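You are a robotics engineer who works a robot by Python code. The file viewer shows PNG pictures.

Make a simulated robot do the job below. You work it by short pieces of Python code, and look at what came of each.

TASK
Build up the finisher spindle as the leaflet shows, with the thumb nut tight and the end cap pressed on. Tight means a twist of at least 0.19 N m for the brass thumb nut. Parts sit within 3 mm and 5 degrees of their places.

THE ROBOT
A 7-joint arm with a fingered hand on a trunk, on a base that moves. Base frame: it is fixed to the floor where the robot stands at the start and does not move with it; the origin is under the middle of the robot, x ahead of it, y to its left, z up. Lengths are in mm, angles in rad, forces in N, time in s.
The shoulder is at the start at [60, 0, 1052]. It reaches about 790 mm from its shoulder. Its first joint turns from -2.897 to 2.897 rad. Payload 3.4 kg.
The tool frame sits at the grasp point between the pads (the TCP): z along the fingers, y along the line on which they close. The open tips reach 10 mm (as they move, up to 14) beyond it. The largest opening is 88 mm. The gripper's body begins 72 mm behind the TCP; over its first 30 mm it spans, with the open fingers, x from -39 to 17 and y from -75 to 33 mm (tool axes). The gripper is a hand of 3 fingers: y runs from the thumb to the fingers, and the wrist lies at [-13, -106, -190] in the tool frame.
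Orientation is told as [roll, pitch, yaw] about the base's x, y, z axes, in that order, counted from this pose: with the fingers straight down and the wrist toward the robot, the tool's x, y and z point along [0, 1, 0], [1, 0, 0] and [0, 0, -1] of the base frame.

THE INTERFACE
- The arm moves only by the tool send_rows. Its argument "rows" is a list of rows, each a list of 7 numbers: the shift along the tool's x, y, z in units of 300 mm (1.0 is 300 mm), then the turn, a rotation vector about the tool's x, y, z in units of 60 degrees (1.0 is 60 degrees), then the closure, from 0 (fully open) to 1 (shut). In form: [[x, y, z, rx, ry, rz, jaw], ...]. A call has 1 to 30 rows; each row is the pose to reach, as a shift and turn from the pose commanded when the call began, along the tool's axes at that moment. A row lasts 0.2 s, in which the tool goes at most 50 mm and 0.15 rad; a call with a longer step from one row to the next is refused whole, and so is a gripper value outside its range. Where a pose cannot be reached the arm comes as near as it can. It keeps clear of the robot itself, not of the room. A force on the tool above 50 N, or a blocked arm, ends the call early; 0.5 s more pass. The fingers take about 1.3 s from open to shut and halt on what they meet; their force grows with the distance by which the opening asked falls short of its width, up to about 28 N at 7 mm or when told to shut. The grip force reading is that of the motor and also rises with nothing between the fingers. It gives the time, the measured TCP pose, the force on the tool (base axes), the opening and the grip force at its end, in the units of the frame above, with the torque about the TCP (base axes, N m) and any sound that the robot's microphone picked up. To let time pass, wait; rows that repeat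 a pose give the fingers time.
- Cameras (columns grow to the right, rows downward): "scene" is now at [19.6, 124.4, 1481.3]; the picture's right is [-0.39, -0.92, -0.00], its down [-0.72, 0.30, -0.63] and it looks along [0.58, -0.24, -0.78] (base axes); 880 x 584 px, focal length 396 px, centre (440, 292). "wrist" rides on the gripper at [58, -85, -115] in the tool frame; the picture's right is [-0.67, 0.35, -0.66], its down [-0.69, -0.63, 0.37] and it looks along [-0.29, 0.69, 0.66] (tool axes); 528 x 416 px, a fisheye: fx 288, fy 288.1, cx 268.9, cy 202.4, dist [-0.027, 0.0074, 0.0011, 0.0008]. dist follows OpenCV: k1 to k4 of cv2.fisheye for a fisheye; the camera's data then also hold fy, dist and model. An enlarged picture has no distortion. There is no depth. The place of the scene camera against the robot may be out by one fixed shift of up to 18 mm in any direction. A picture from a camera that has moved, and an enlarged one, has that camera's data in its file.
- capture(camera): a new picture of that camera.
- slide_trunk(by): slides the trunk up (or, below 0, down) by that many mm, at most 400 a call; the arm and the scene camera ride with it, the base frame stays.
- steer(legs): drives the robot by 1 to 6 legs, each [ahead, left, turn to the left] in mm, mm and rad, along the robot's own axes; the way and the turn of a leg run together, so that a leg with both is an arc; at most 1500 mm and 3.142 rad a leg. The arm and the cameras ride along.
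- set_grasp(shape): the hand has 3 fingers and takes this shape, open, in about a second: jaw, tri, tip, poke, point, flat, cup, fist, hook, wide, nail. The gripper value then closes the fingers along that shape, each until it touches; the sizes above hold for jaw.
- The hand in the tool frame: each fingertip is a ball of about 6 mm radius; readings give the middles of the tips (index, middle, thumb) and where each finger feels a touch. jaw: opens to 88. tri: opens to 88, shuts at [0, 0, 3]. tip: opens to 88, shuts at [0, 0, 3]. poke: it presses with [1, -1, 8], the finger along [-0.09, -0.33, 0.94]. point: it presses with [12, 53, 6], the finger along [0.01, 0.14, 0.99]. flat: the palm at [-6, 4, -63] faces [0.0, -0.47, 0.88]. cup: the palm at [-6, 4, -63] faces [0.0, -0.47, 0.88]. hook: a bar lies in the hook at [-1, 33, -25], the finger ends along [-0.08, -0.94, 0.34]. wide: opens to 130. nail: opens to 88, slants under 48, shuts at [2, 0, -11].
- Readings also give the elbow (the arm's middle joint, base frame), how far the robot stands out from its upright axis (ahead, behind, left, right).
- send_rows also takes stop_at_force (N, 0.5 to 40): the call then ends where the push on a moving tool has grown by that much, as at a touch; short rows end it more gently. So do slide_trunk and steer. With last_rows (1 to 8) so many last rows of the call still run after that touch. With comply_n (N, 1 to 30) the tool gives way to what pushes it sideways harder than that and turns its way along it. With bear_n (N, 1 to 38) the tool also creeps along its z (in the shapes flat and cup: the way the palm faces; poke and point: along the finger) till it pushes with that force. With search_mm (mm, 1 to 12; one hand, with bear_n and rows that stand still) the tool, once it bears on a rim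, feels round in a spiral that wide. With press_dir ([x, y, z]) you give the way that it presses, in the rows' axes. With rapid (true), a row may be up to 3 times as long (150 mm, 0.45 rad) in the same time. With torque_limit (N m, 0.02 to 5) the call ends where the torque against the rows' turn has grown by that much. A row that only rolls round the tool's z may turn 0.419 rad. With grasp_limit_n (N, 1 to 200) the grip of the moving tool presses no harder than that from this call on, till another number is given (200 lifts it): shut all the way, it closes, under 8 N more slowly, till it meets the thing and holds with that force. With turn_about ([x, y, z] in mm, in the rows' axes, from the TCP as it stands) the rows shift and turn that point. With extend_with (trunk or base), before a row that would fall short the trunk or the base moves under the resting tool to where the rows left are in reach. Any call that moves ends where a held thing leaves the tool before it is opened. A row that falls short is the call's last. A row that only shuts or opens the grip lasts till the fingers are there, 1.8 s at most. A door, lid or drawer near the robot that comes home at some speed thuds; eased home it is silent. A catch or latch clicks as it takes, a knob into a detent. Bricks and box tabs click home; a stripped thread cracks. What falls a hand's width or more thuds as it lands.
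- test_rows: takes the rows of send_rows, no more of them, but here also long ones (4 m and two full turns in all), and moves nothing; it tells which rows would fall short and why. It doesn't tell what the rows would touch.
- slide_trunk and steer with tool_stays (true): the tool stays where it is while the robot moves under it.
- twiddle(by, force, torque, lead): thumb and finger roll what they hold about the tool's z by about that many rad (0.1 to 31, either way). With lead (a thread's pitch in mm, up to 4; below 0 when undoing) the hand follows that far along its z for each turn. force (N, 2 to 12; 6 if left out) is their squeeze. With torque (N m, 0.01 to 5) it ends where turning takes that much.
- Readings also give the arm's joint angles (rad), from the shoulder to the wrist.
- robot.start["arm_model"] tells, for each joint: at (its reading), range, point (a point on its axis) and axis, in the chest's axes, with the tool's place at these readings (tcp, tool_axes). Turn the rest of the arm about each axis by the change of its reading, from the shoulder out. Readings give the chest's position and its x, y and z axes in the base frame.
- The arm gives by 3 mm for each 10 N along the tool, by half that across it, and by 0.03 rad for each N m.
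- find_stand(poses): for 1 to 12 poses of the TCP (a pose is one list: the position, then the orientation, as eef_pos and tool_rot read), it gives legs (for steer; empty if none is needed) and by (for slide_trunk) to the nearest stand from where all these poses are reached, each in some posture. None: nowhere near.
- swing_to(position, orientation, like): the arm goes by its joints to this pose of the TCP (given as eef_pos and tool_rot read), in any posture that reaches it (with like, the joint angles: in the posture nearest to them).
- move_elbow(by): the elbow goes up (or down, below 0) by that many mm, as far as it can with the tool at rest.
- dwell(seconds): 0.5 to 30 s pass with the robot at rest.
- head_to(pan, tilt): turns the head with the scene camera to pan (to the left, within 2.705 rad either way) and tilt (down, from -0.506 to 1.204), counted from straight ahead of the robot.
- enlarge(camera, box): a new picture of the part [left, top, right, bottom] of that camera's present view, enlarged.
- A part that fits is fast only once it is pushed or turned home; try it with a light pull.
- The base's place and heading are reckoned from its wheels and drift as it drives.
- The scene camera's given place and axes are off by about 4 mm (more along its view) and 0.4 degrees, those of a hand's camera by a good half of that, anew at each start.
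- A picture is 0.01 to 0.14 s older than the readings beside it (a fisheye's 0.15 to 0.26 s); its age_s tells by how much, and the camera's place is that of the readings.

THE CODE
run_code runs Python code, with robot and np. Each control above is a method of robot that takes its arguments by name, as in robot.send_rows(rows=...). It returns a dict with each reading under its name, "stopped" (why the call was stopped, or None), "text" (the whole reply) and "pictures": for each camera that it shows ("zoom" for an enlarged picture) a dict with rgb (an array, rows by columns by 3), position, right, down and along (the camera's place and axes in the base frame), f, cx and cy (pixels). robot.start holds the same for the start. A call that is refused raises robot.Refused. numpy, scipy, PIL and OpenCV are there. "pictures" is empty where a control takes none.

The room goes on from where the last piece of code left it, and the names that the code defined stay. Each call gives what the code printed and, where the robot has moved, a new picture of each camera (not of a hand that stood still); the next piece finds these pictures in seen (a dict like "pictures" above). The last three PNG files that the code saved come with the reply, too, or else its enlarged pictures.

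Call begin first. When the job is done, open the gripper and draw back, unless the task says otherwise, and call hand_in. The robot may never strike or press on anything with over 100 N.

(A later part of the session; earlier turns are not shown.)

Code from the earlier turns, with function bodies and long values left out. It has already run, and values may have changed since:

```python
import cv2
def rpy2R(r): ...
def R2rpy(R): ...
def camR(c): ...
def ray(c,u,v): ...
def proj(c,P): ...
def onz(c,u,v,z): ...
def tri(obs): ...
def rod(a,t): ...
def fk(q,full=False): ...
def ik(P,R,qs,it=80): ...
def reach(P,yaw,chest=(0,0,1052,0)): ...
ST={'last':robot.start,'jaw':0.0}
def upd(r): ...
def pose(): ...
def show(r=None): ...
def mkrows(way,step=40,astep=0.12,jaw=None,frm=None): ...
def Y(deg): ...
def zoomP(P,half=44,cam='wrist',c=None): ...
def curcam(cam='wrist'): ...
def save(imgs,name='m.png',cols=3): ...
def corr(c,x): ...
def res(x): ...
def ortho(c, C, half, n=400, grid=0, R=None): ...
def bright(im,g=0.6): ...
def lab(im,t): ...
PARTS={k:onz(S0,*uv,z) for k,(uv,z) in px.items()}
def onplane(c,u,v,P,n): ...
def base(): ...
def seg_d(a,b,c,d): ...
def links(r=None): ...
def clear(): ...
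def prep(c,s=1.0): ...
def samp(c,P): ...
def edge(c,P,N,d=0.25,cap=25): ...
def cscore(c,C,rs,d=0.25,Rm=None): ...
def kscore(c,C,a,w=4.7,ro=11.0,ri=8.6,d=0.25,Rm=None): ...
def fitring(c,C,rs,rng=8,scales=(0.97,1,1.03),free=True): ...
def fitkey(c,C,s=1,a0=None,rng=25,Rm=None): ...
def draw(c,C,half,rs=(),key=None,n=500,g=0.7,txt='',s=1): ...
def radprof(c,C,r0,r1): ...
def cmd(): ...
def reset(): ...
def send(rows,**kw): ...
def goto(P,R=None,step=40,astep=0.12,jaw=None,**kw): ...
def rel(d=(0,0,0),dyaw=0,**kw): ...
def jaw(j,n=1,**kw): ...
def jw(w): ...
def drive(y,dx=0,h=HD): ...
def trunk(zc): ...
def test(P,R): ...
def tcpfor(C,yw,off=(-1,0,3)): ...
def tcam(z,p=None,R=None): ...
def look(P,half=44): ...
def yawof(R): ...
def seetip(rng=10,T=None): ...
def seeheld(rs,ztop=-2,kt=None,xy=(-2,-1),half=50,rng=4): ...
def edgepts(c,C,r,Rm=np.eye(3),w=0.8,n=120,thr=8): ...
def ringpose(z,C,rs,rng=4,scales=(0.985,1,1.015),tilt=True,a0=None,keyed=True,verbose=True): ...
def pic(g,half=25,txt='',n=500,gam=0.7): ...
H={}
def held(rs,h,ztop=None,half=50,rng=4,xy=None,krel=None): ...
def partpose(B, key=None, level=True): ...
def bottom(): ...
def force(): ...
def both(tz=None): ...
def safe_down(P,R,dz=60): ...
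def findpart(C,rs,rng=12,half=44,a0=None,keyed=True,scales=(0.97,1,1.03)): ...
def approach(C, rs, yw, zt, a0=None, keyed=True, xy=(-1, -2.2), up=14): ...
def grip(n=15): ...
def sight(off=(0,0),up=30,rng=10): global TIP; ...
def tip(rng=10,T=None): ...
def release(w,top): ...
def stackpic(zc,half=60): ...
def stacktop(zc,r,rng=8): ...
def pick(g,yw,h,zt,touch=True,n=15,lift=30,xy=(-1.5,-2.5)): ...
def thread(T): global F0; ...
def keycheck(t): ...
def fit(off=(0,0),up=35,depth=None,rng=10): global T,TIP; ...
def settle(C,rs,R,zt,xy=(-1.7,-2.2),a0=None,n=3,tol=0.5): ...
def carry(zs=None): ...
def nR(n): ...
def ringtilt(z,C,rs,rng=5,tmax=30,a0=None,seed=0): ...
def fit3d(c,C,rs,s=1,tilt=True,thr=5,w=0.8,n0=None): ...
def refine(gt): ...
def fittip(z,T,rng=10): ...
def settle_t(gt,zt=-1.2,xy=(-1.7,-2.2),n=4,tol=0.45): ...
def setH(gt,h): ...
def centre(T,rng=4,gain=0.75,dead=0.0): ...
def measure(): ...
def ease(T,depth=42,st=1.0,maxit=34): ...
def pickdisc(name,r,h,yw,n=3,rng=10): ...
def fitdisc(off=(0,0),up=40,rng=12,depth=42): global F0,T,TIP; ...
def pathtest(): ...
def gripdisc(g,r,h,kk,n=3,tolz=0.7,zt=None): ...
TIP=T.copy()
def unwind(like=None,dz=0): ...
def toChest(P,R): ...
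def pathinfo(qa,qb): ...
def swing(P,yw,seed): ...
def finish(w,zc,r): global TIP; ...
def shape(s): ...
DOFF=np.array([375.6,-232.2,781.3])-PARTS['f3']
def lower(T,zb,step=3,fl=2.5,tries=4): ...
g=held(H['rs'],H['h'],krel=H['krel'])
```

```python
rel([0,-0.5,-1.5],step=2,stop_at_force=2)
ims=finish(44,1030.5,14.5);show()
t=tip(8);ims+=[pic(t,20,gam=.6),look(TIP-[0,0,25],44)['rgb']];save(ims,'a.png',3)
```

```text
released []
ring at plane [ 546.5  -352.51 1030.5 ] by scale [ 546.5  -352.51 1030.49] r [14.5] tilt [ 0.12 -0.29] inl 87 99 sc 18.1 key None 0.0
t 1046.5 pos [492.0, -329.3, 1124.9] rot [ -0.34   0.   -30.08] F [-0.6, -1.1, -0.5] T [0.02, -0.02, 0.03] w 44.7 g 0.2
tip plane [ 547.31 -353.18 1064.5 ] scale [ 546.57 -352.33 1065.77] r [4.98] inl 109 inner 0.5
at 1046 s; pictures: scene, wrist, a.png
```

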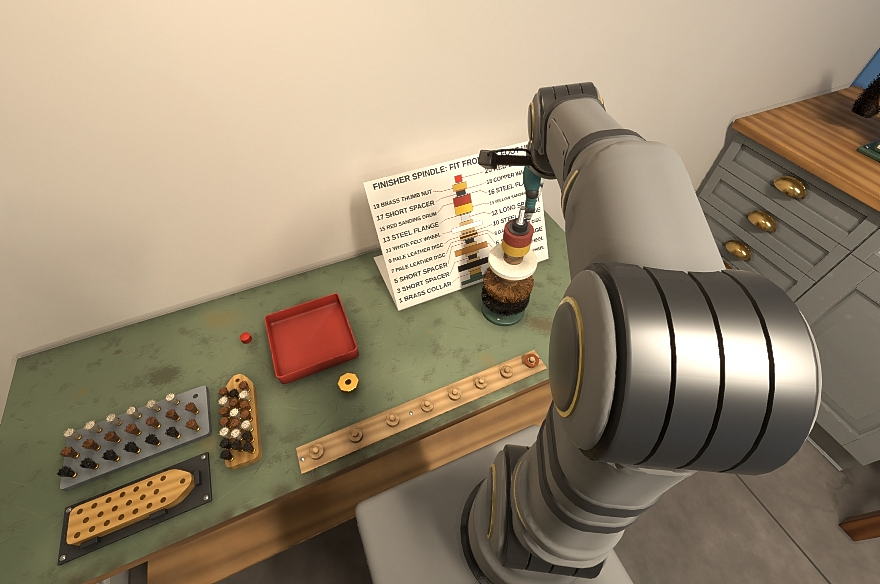

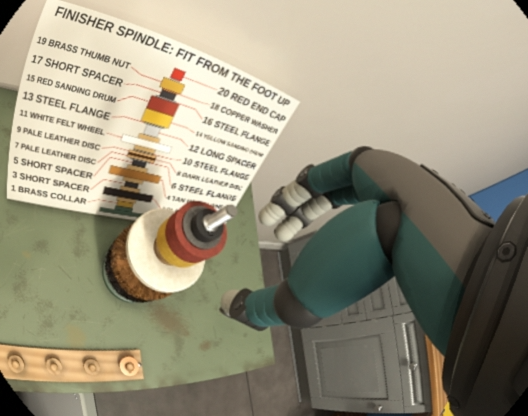

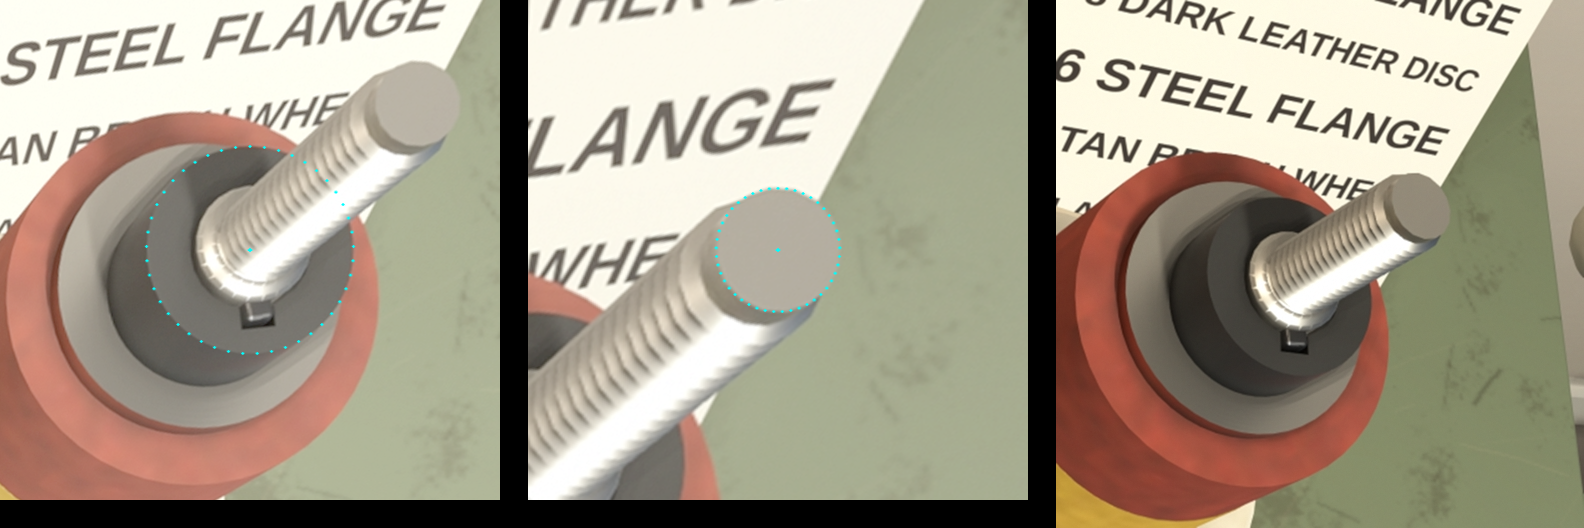

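```python
TIP=np.array([546.6,-352.4,1065.0])
goto([470,-300,1135],-20)
drive(-200,dx=-140);show();print(ST['last']['joint angles'])
C=PARTS['cu']+DOFF;C[2]=781
print(test([C[0],C[1],800],-10))
goto([C[0],C[1],1100],-10,jaw=jw(46));safe_down(C+[0,0,40],-10);print(ST['last']['joint angles'])
g=findpart(C,[8.3,16],10,scales=(0.94,0.97,1,1.03));save([pic(g,30),g['z']['rgb']],'a.png',2)
```

```text
base [-69.7, -200.6, 0.116] tcp [361.6, -320.9, 1135.1]
t 1048.9 pos [361.6, -320.9, 1135.1] rot [  0.17  -0.06 -19.88] F [-0.7, 0.4, 0.5] T [0.03, -0.02, 0.01] w 44.7 g 0.0
[0.464, -0.211, -0.024, 1.998, 0.021, 0.709, -0.037]
every row is in reach
fingertips at the last pose, as now bent (base frame): [[419.0, -350.0, 797.0], [416.0, -364.0, 797.0], [362.0, -345.0, 798.0]]
clear [454, 261, 220, 156]
[0.454, 0.639, -0.143, 2.117, 2.375, 0.332, -2.578]
ring at plane [ 389.35 -353.47  781.  ] by scale [ 391.56 -355.76  776.37] r [ 8.29 15.41] tilt [-0.09 -0.13] inl 162 184 sc 17.1 key 186.5 21.6
at 1056 s; pictures: scene, wrist, a.png
```

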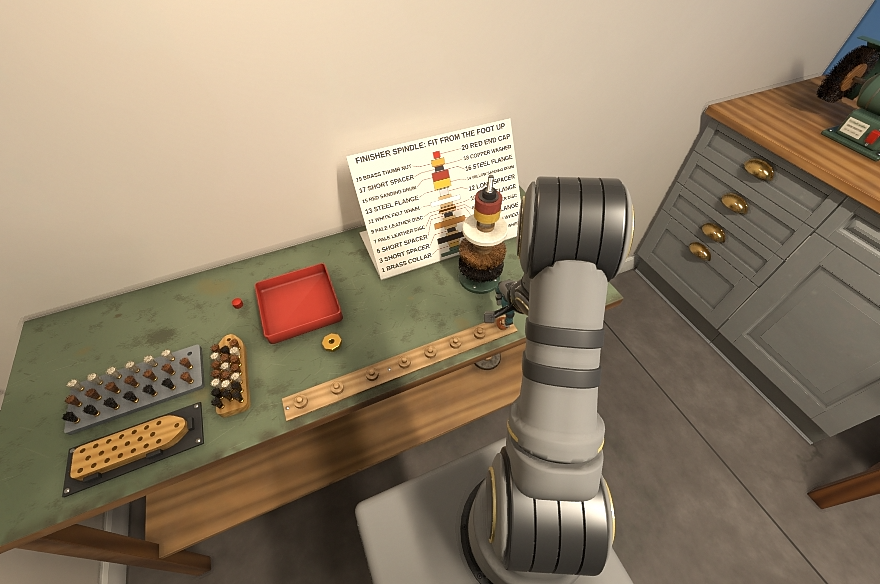

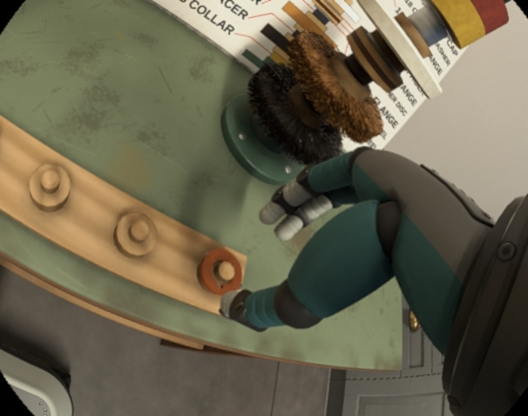

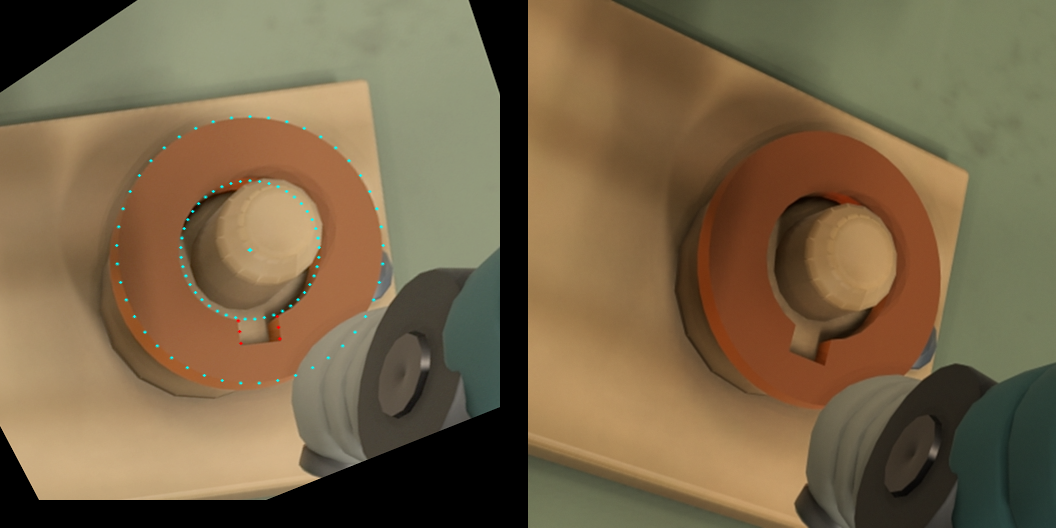

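```python
g=findpart(g['Cp'],[8.3,15.5],3,scales=(0.985,1,1.015))
kk=g['key']
g,P,R=approach(g['C'],[8.3,15.5],-10,-0.8,kk,up=13)
z=g['z'];C=g['C']
ims=[draw(z,C-[0,0,d],22,[15.5],None,txt='d=%.1f'%d,g=.6) for d in (0,1.5,2,2.5,3)]
save(ims+[z['rgb']],'a.png',3); print(ST['last']['joint angles'])
```

```text
ring at plane [ 389.34 -353.44  781.  ] by scale [ 389.75 -353.86  780.14] r [ 8.28 15.4 ] tilt [-0.15 -0.11] inl 160 183 sc 18.3 key 186.5 22.9
ring at plane [ 389.97 -355.3   780.14] by scale [ 390.71 -356.08  778.83] r [ 8.24 15.33] tilt [-0.12  0.22] inl 141 179 sc 18.5 key 186.5 23.2
[0.393, 0.759, -0.211, 2.066, 2.416, 0.414, -2.574]
at 1057 s; pictures: scene, wrist, a.png
```

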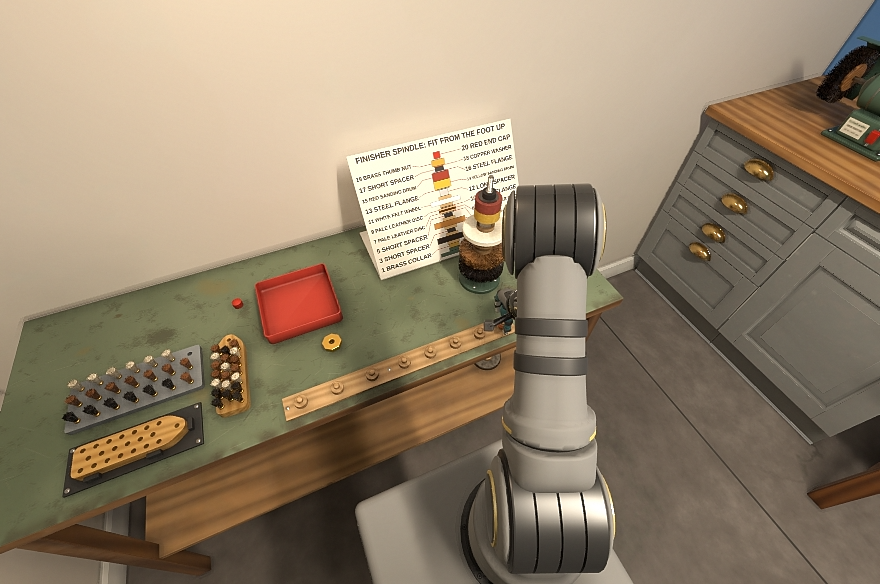

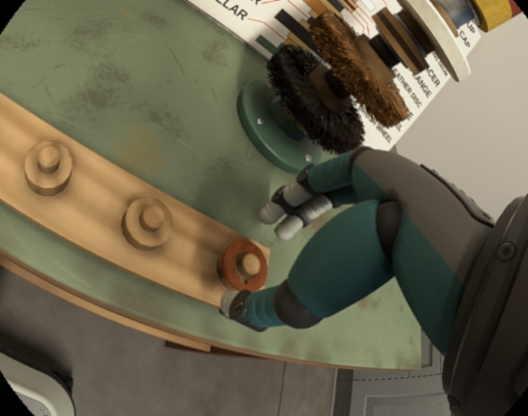

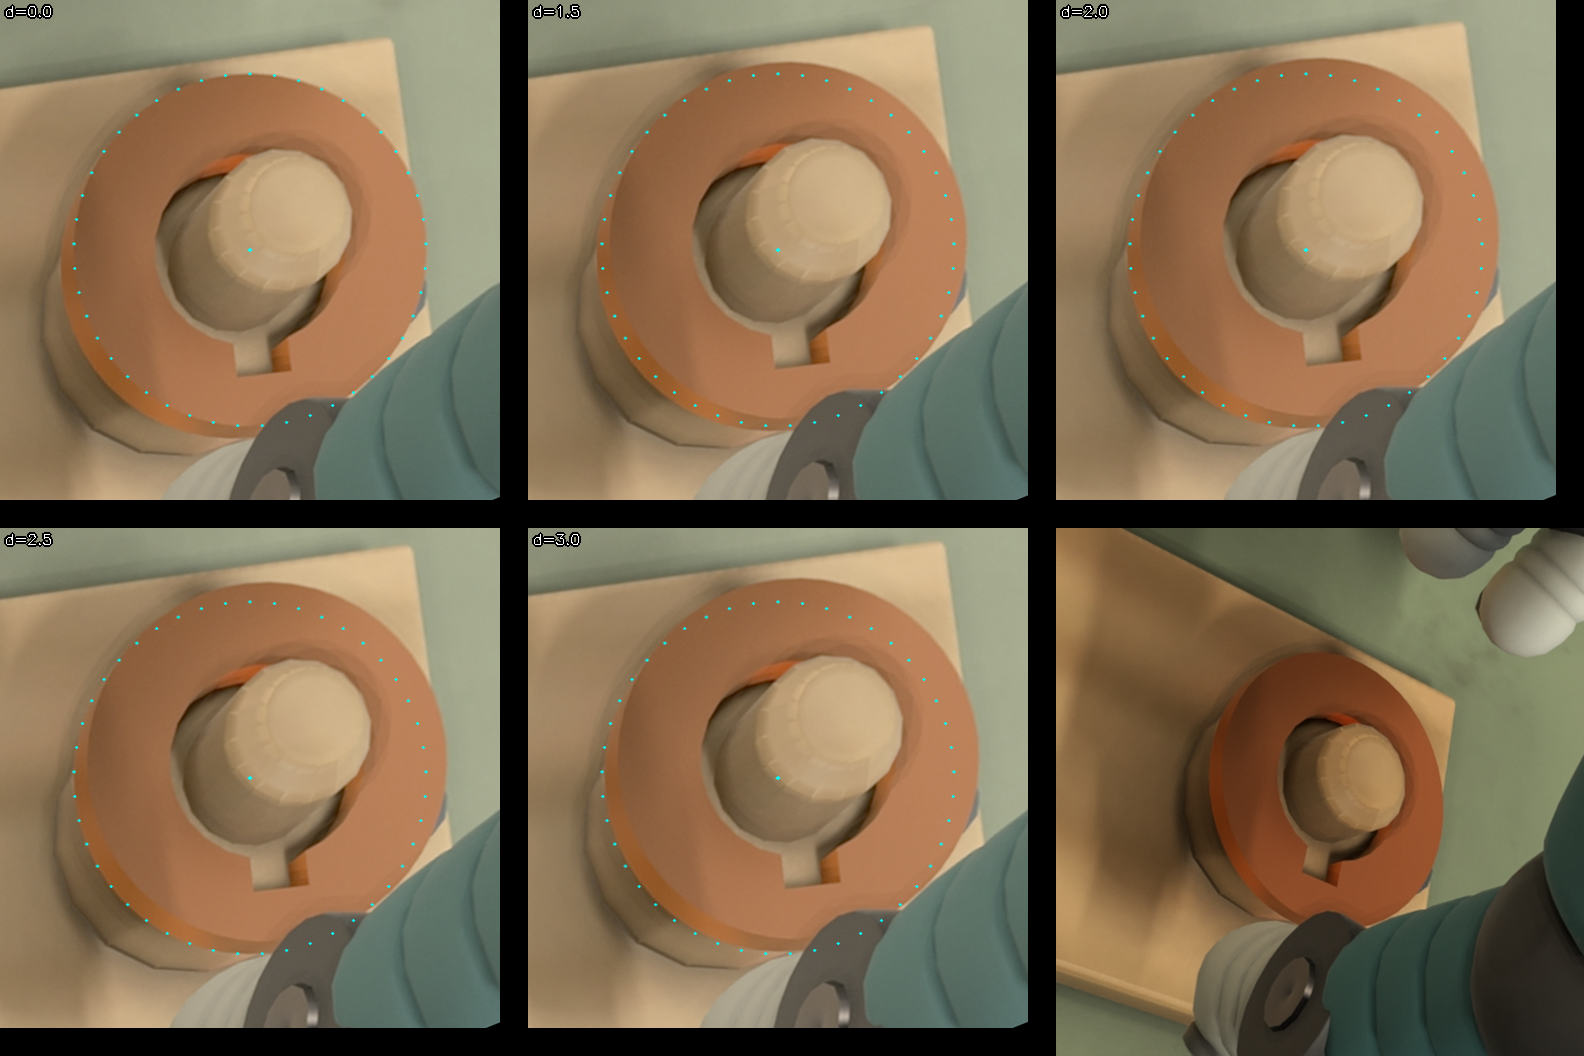

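```python
g['rs']=[8.3,15.48]
goto(P+[0,0,1.5],R,step=3,stop_at_force=2.5)
g,ok=gripdisc(g,15.48,2.5,kk,3)
print(ok);show();save([pic(g,25),g['z']['rgb']],'a.png',2)
```

```text
refined [ 390.73 -356.22  780.64] n [0. 0. 1.] r [ 8.45 15.73] inl 145 | tool [-1.37 -2.15 -0.9 ] [ 0.25 -0.07]
refined [ 390.79 -355.73  781.48] n [-0.  0.  1.] r [ 8.39 15.6 ] inl 130 | tool [-0.87 -2.18 -1.74] [ 0.21 -0.23]
refined [ 390.88 -355.07  782.1 ] n [-0.  0.  1.] r [ 8.4  15.57] inl 132 | tool [-0.92 -2.11 -1.65] [ 0.21 -0.33]
refined [ 390.81 -354.25  782.01] n [-0.  0.  1.] r [ 8.34 15.47] inl 133 | tool [-1.02 -2.11 -0.96] [ 0.17 -0.22]
refined [ 390.69 -355.22  781.31] n [0. 0. 1.] r [ 8.27 15.39] inl 121 | tool [-2.   -2.06 -0.26] [ 0.18 -0.11]
w 23.8 g 3.3 [[5.8, 16.3, 3.9], [-8.6, 18.2, 3.3], [0.3, -19.2, 3.3]] [[3.0, 12.9, 4.1], [-7.5, 13.2, 3.2], [-0.3, -16.0, 3.5]] [0.27, 0.51, -0.09]
ring at plane [ 390.16 -355.29  781.8 ] by scale [ 390.36 -355.5   781.48] r [ 8.31 15.42] tilt [0.28 0.21] inl 111 152 sc 15.3 key 174.0 10.1
  in tool [-2.33 -2.34 -0.43] n [0.37 0.12] krel 184.0
ring at plane [ 390.15 -355.26  785.19] by scale [ 390.09 -355.19  785.29] r [ 8.34 15.48] tilt [0.84 1.53] inl 129 167 sc 16.8 key 174.5 10.0
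  in tool [-2.29 -2.49 -0.53] n [1.79 0.43] krel 184.5
ring at plane [ 390.01 -355.09  804.96] by scale [ 390.12 -355.2   804.78] r [ 8.35 15.42] tilt [0.84 1.73] inl 158 184 sc 17.9 key 174.5 9.8
  in tool [-2.38 -2.37 -0.35] n [1.98 0.37] krel 184.5
[0.361, 0.721, -0.246, 2.079, 2.347, 0.403, -2.494]
True
t 1065.1 pos [392.6, -352.9, 803.1] rot [  0.11   0.23 -10.03] F [-0.1, 0.7, -0.2] T [-0.02, 0.0, -0.04] w 23.8 g 2.9
at 1065 s; pictures: scene, wrist, a.png
```

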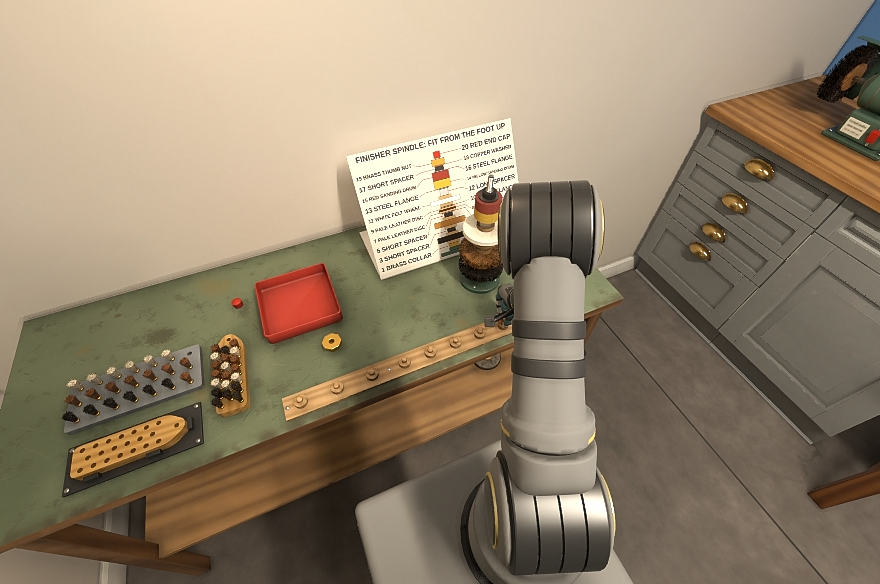

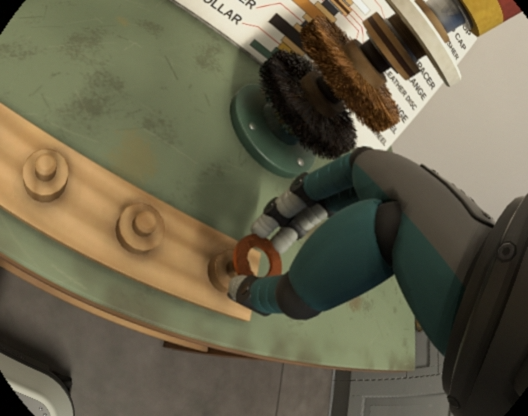

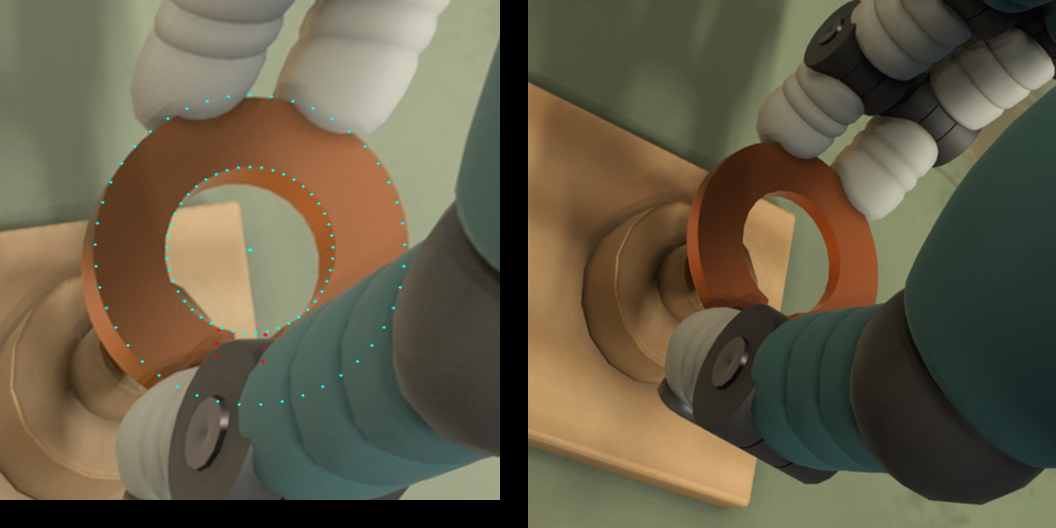

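```python
_held0=held
KFIX=196.0
def held(*a,**k):
    g=_held0(*a,**k)
    if KFIX is not None:
        p,R=cmd();an=np.radians(KFIX+yawof(R));H['k']=R.T@np.array([np.cos(an),np.sin(an),0]);H['krel']=KFIX;g['key']=KFIX+yawof(R)
    return g
g=held(H['rs'],H['h'],half=64,krel=196)
p,R=cmd();goto([p[0],p[1],p[2]+100],step=20);print(clear(),ST['last']['joint angles']);goto([p[0],p[1],1115],step=20);print(ST['last']['joint angles'])
g=held(H['rs'],H['h'],half=64,krel=196);print(pathtest());save([pic(g,25)],'a.png',1)
```

```text
ring at plane [ 390.14 -355.17  804.78] by scale [ 390.2  -355.24  804.68] r [ 8.35 15.44] tilt [0.85 1.76] inl 157 181 sc 17.9 key 174.5 9.9
  in tool [-2.4  -2.29 -0.25] n [2.01 0.37] krel 184.5
[527, 262, 218, 154] [0.572, 0.363, -0.024, 2.15, 1.532, 0.187, -1.768]
[0.194, -0.03, -0.396, 1.878, 0.265, 0.689, -0.452]
ring at plane [ 389.93 -355.6  1115.31] by scale [ 389.98 -355.65 1115.24] r [ 8.35 15.44] tilt [ 0.56 -2.65] inl 156 184 sc 17.1 key 172.0 10.7
  in tool [-3.17 -2.22 -0.18] n [-2.36  0.83] krel 182.0
every row is in reach
True
at 1070 s; pictures: scene, wrist, a.png
```

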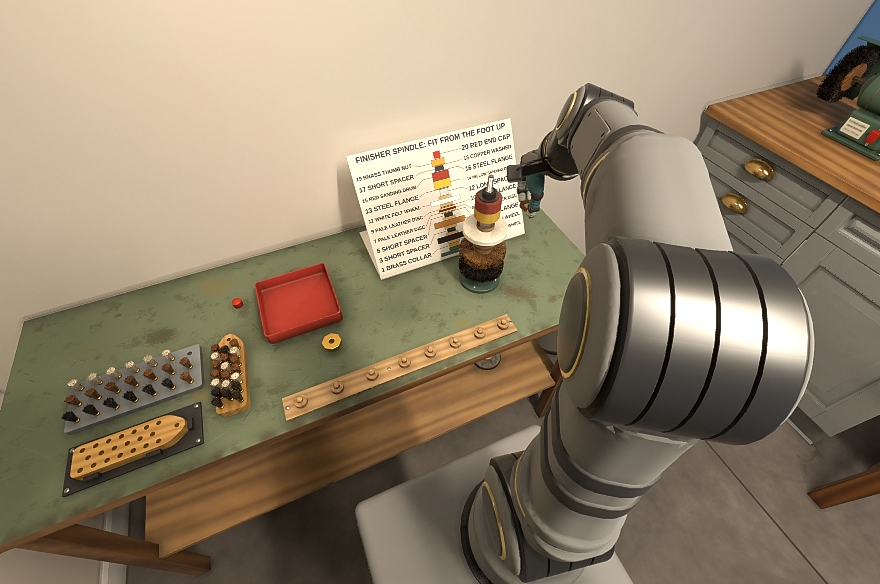

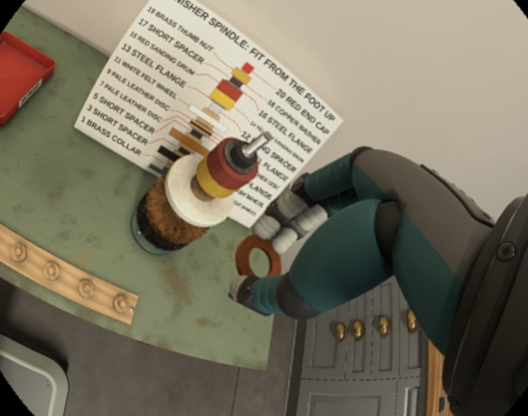

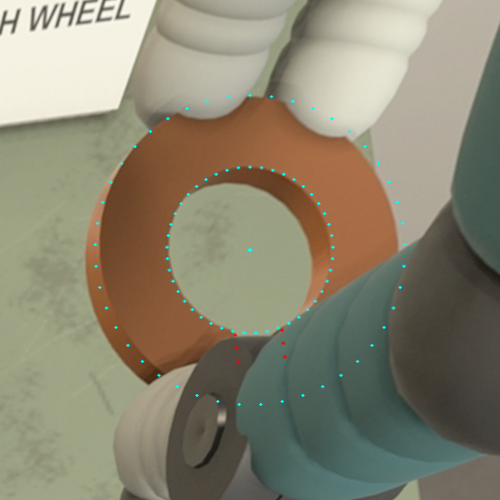

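```python
g,t=sight((0,0),40,12);ims=[pic(t),keycheck(t)];ok=False
if t['inl']>70 and g['inl']>100 and ST['n']>1:
    T=0.6*t['C']+0.4*t['Cp'];TIP=np.r_[T[:2],1064.5]
    goto(*partpose(T+[0,0,12]),step=10);goto(*partpose(T+[0,0,2.0]),step=4);F0=force()
    g,t,T,good=centre(T,5,gain=0.9,dead=0.8);ims+=[pic(g,25)]
    if lower(T,T[2]-H['h']-3,step=2,fl=2):
        g,t,T,good=centre(T,4,gain=0.9,dead=0.3)
        if good and lower(T,T[2]-H['h']-14,step=3,fl=2):
            for i in range(3):
                g,t,T,good=centre(T,4,gain=0.8,dead=0.35)
                if not good or ST['err']<0.8:break
            ims+=[pic(g,25)]
            ok=lower(T,T[2]-30,step=2,fl=2)
            g=measure();print(g['t'],np.degrees(g['nt'][:2]),g['inl']);ims+=[pic(g,25),g['z']['rgb']]
print(ok,T);save(ims,'a.png',3)
```

```text
ring at plane [ 546.24 -351.38 1107.18] by scale [ 547.02 -352.23 1105.99] r [ 7.95 15.46] tilt [3.73 0.09] inl 111 159 sc 16.2 key 171.2 11.0
  in tool [-3.24 -2.13  1.01] n [-1.69  4.51] krel 180.5
tip plane [ 545.16 -355.52 1065.  ] scale [ 545.   -355.33 1065.35] r [4.95] inl 96 inner 0.6
key seen at 186.2 22.6
ring at plane [ 546.22 -356.65 1069.96] by scale [ 544.93 -355.35 1071.66] r [ 8.48 15.71] tilt [-3.63  1.76] inl 154 180 sc 15.6 key 171.7 11.6
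  in tool [-3.48 -2.28 -0.7 ] n [-0.61  0.65] krel 181.0
tip plane [ 546.45 -354.61 1065.21] scale [ 546.46 -354.62 1065.2 ] r [4.94] inl 53 inner 4.7
   tip - top [ 1.53  0.73 -6.45] move [1.32 0.71] False
   bottom [ 544.59 -355.43 1060.08] depth 5.1 F [0.24 0.12 0.01] T [-0.04, 0.01, 0.05]
ring at plane [ 543.88 -355.28 1062.58] by scale [ 542.43 -353.82 1064.5 ] r [ 8.15 15.94] tilt [-4.38 -0.19] inl 82 160 sc 17.0 key 167.2 11.7
  in tool [-2.31 -4.52 -2.84] n [-2.7   0.23] krel 176.5
tip plane [ 545.49 -353.65 1065.21] scale [ 546.16 -354.31 1064.36] r [4.9] inl 107 inner 1.1
   tip - top [1.5  1.19 1.87] move [1.33 1.09] True
   bottom [ 546.22 -354.26 1048.24] depth 16.2 F [ 0.57 -0.33 -0.04] T [-0.01, -0.01, 0.01]
ring at plane [ 545.34 -353.39 1050.74] by scale [ 546.86 -354.91 1048.74] r [ 7.9  15.32] tilt [-0.88 -0.59] inl 71 139 sc 16.4 key 169.7 11.3
  in tool [-3.96 -1.71  1.37] n [-2.6   3.73] krel 179.0
tip plane [ 546.47 -354.58 1064.44] scale [ 545.79 -353.9  1065.21] r [4.98] inl 104 inner 1.0
   tip - top [-0.36  0.29 14.39] move [-0.25  0.19] True
   bottom [ 546.05 -354.03 1035.23] depth 29.9 F [ 0.3  -0.19 -0.07] T [0.01, 0.0, 0.0]
[-3.77 -1.5   0.92] [-2.01  1.06] 86
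True [ 545.86 -353.97 1065.13]
at 1083 s; pictures: scene, wrist, a.png
```

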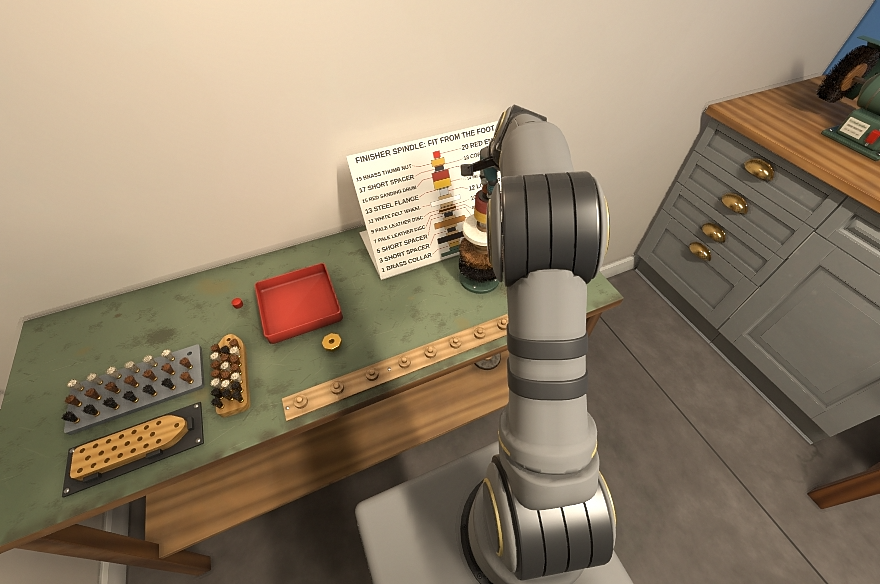

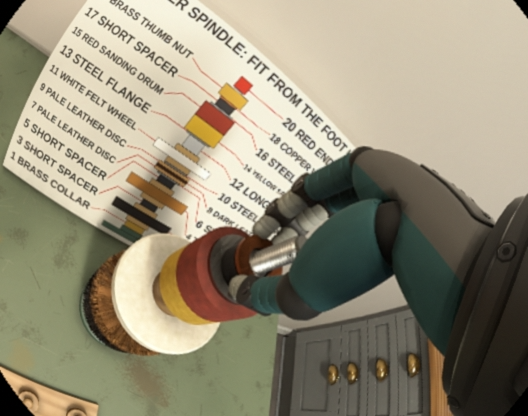

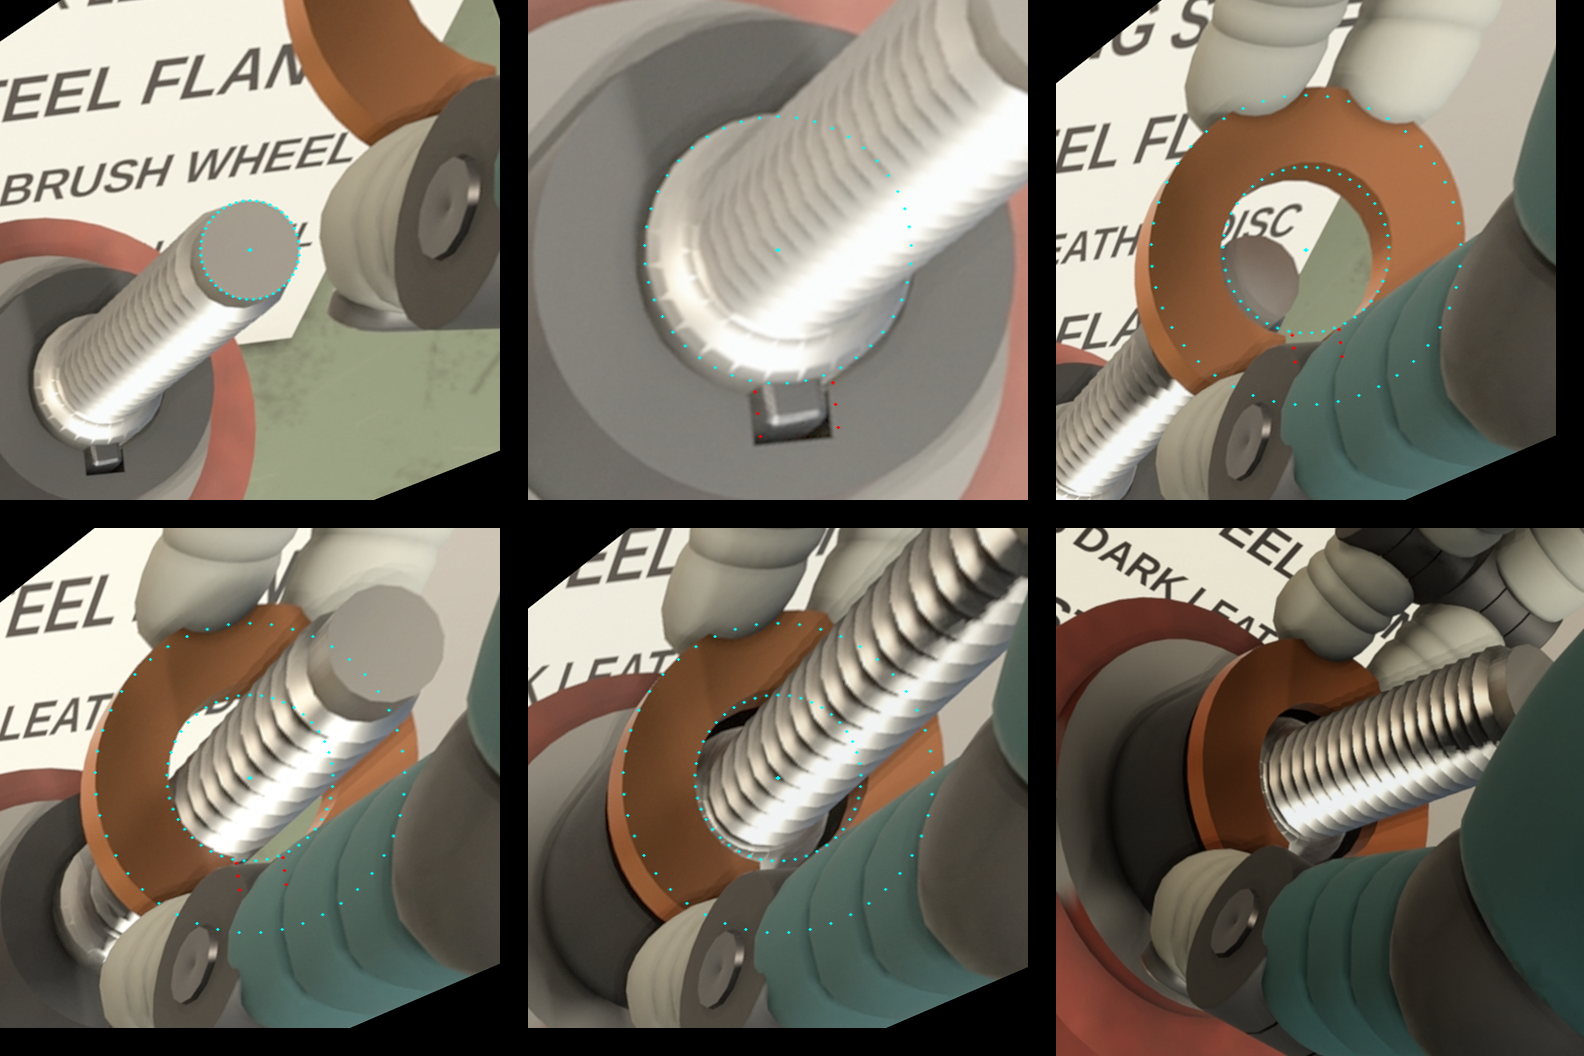

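```python
ims=[];show()
for i in range(3):
    r=rel([0,0,-1.2],step=1,stop_at_force=1.5);f=force()-F0;z=look(cmd()[0],44);ims.append(z['rgb']);print(bottom(),f)
    if f[2]>0.8:break
save(ims,'a.png',3)
```

```text
t 1083.1 pos [549.2, -350.7, 1037.3] rot [-2.01 -4.53 -9.22] F [-0.1, 0.1, -0.3] T [0.01, 0.0, 0.0] w 24.9 g 3.0
[ 546.27 -354.09 1033.89] [0.23 0.08 0.19]
[ 546.14 -354.12 1032.8 ] [ 0.22  0.08 -0.13]
[ 546.26 -354.23 1031.71] [ 0.34  0.01 -0.16]
at 1088 s; pictures: scene, wrist, a.png
```

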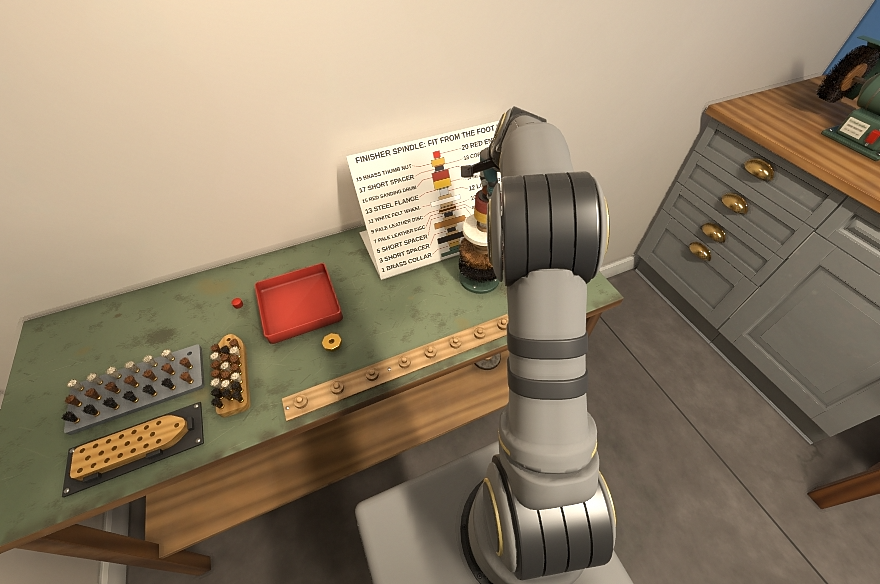

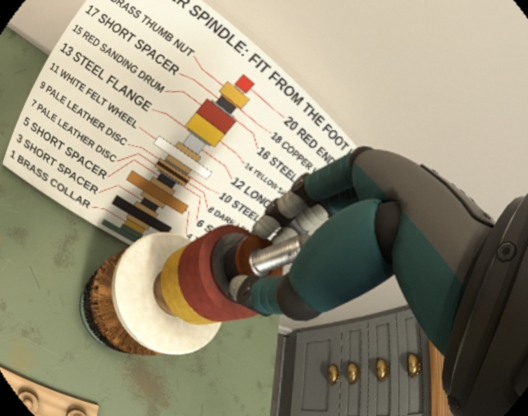

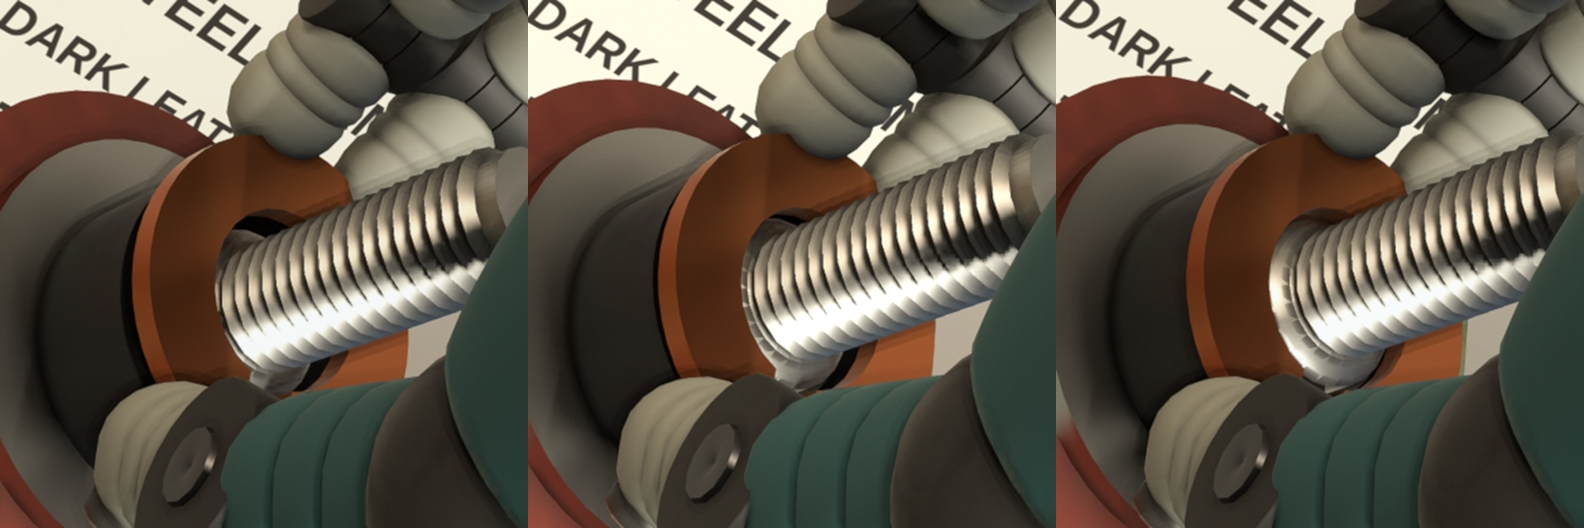

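```python
r=rel([0,0,-0.6],step=1,stop_at_force=1.5);print(force()-F0)
KFIX=None
ims=finish(46,1033,15.48)
z=look([TIP[0],TIP[1],1036],44);g0=ringpose(z,[TIP[0],TIP[1],1033],[15.48],5,keyed=True,a0=186);ims+=[pic(g0,20,gam=.6),z['rgb']];save(ims,'a.png',3)
```

```text
[ 1.23 -0.4   0.18]
released []
ring at plane [ 546.92 -353.7  1033.  ] by scale [ 547.19 -354.01 1032.46] r [15.44] tilt [ 0.57 -0.04] inl 78 91 sc 17.9 key None 0.0
ring at plane [ 546.96 -353.69 1033.  ] by scale [ 547.3  -354.07 1032.32] r [15.43] tilt [0.56 0.07] inl 86 95 sc 18.7 key 186.0 24.0
at 1095 s; pictures: scene, wrist, a.png
```

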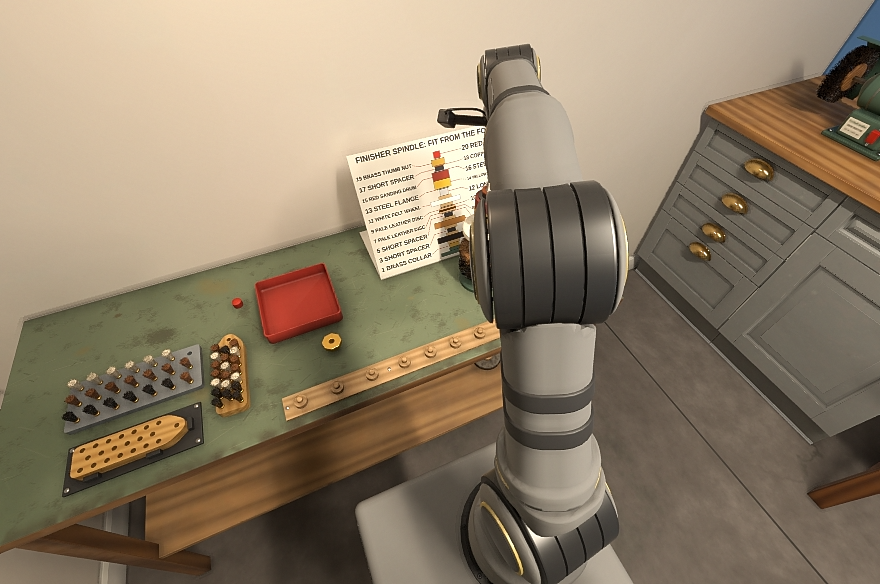

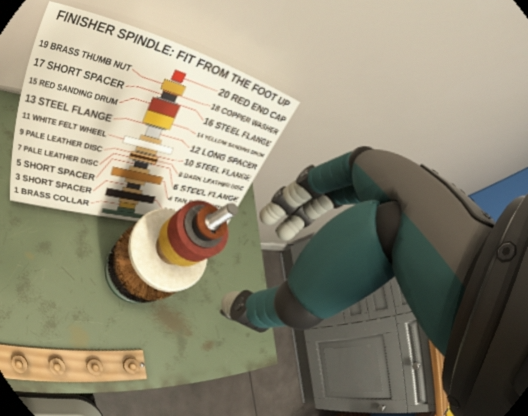

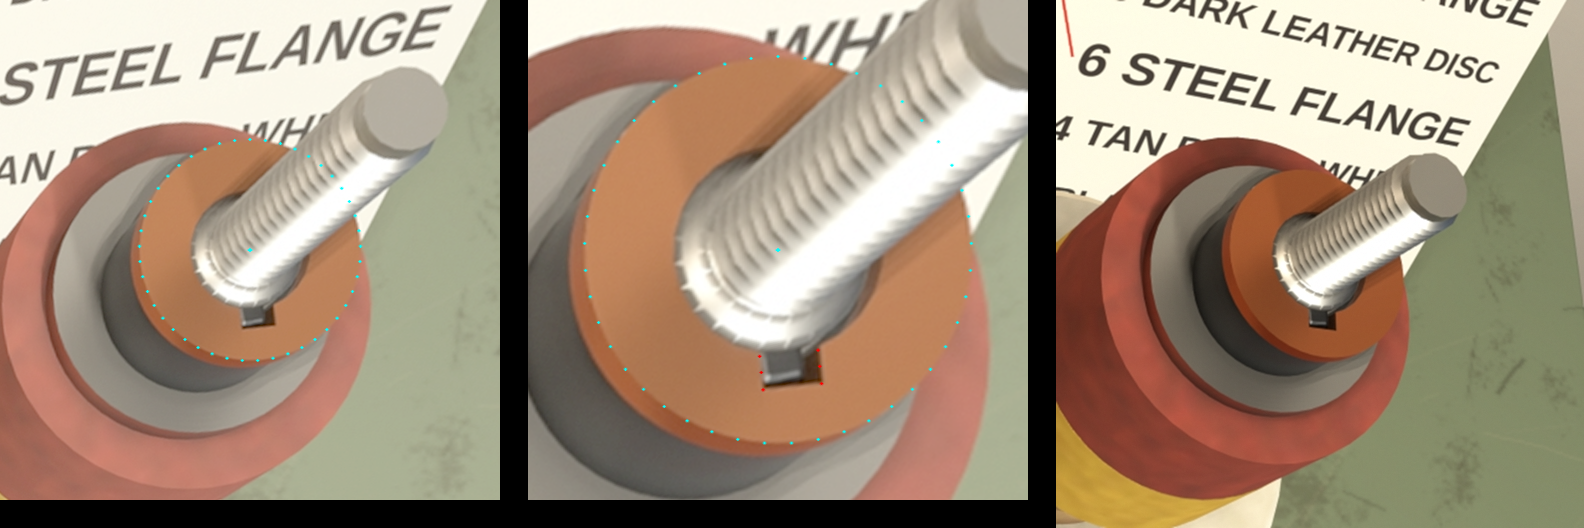

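```python
TIP=np.array([546.3,-353.5,1065.0])
t=tip(6)
# side view of the thread: resample a vertical plane through the axis, facing the camera
z=look(TIP-[0,0,15],40);v=(z['position']-t['C']);v[2]=0;v/=np.linalg.norm(v);w=np.array([-v[1],v[0],0])
zz=np.arange(0,36,0.05);ims=[]
for a in (-40,0,40):
    d=np.cos(np.radians(a))*v+np.sin(np.radians(a))*w
    P=t['C']+5.8*d-zz[:,None]*np.array([0,0,1.]);uv=proj(z,P).astype(np.float32)-.5
    I=cv2.remap(z['rgb'].astype(np.float32).mean(-1),uv[None,:,0],uv[None,:,1],cv2.INTER_CUBIC)[0]
    from scipy.ndimage import gaussian_filter1d as gf
    J=(I-gf(I,30))[(zz>4)&(zz<30)];ps=np.arange(1,3.2,0.01);A=[abs((J*np.exp(2j*np.pi*zz[(zz>4)&(zz<30)]/p_)).mean()) for p_ in ps]
    print(a,'pitch',ps[np.argmax(A)],max(A))
zs=z
C=PARTS['nut']+DOFF;C[2]=779
goto([450,-200,1130],0);goto([C[0],C[1],1050],10,jaw=jw(60));safe_down(C+[0,0,45],10);print(ST['last']['joint angles'])
z=look(C,50);save([zs['rgb'],z['rgb'],bright(ortho(z,C,35,500,grid=5),.8)],'a.png',3)
```

```text
tip plane [ 547.84 -353.89 1065.  ] scale [ 548.03 -354.12 1064.67] r [4.93] inl 106 inner 0.7
-40 pitch 1.7300000000000006 2.8604580959765022
0 pitch 1.7600000000000007 20.122803857683444
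40 pitch 2.8100000000000014 0.09460764650506985
clear [526, 395, 384, 384]
[-0.641, 0.838, -0.346, 1.747, -0.222, -0.012, 0.648]
at 1103 s; pictures: scene, wrist, a.png
```

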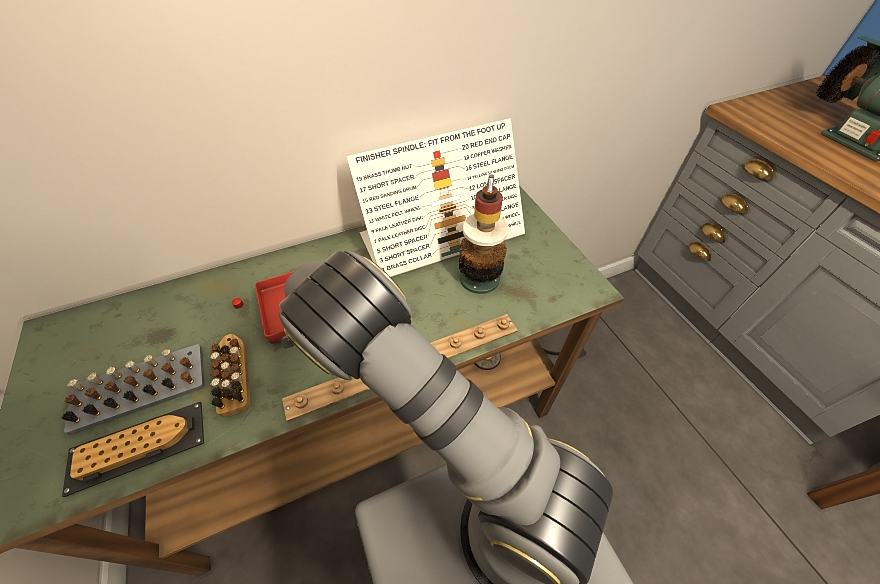

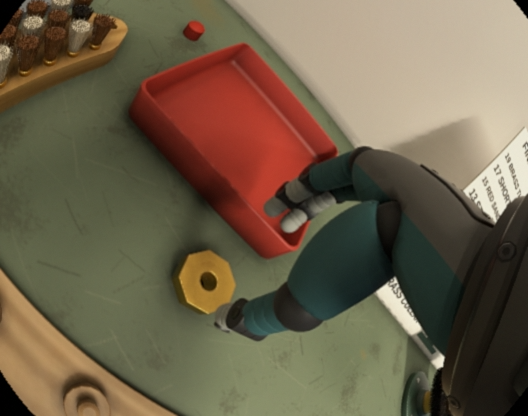

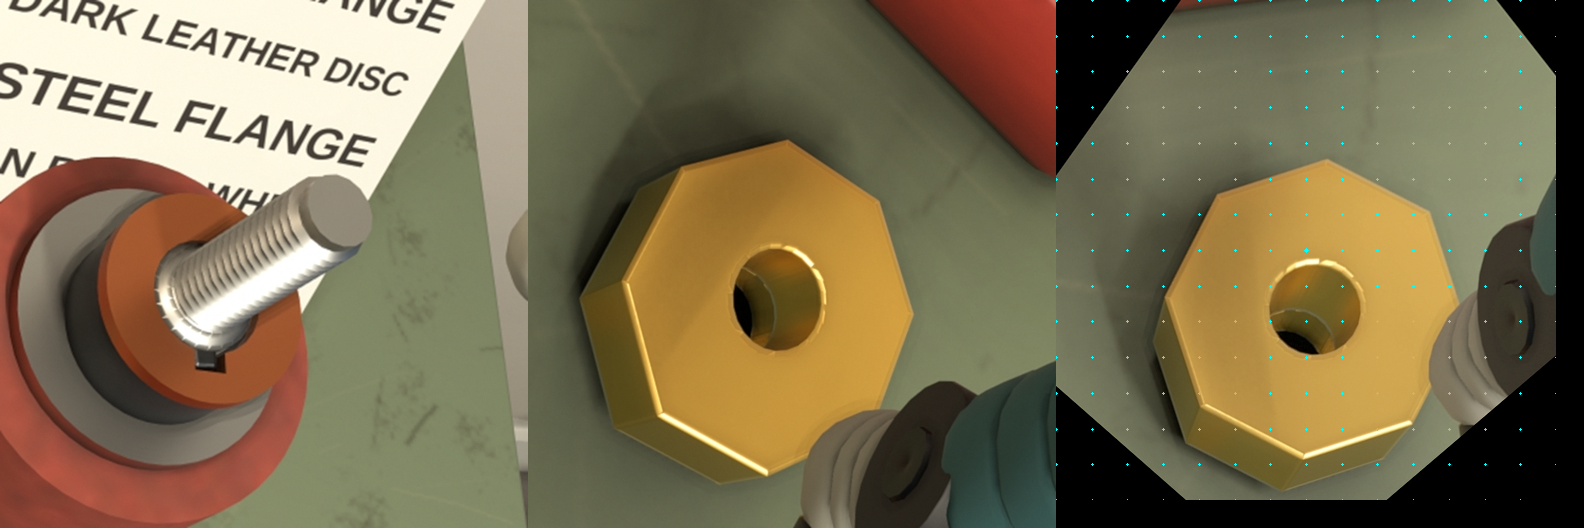

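```python
z1=z;Cn=C+[-8,-1,0]
goto([C[0]-20,C[1]-20,835],10);z2=look(Cn,44)
goto([C[0]+40,C[1]-130,850],0);z3=look(Cn,44);zs=zoomP(Cn,22,'scene');print(ST['last']['joint angles'])
save([z2['rgb'],z3['rgb'],cv2.resize(zs['rgb'],(800,530))],'a.png',3)
```

```text
[-0.232, 0.726, -0.204, 1.78, -0.316, 0.014, 0.552]
at 1105 s; pictures: scene, wrist
```

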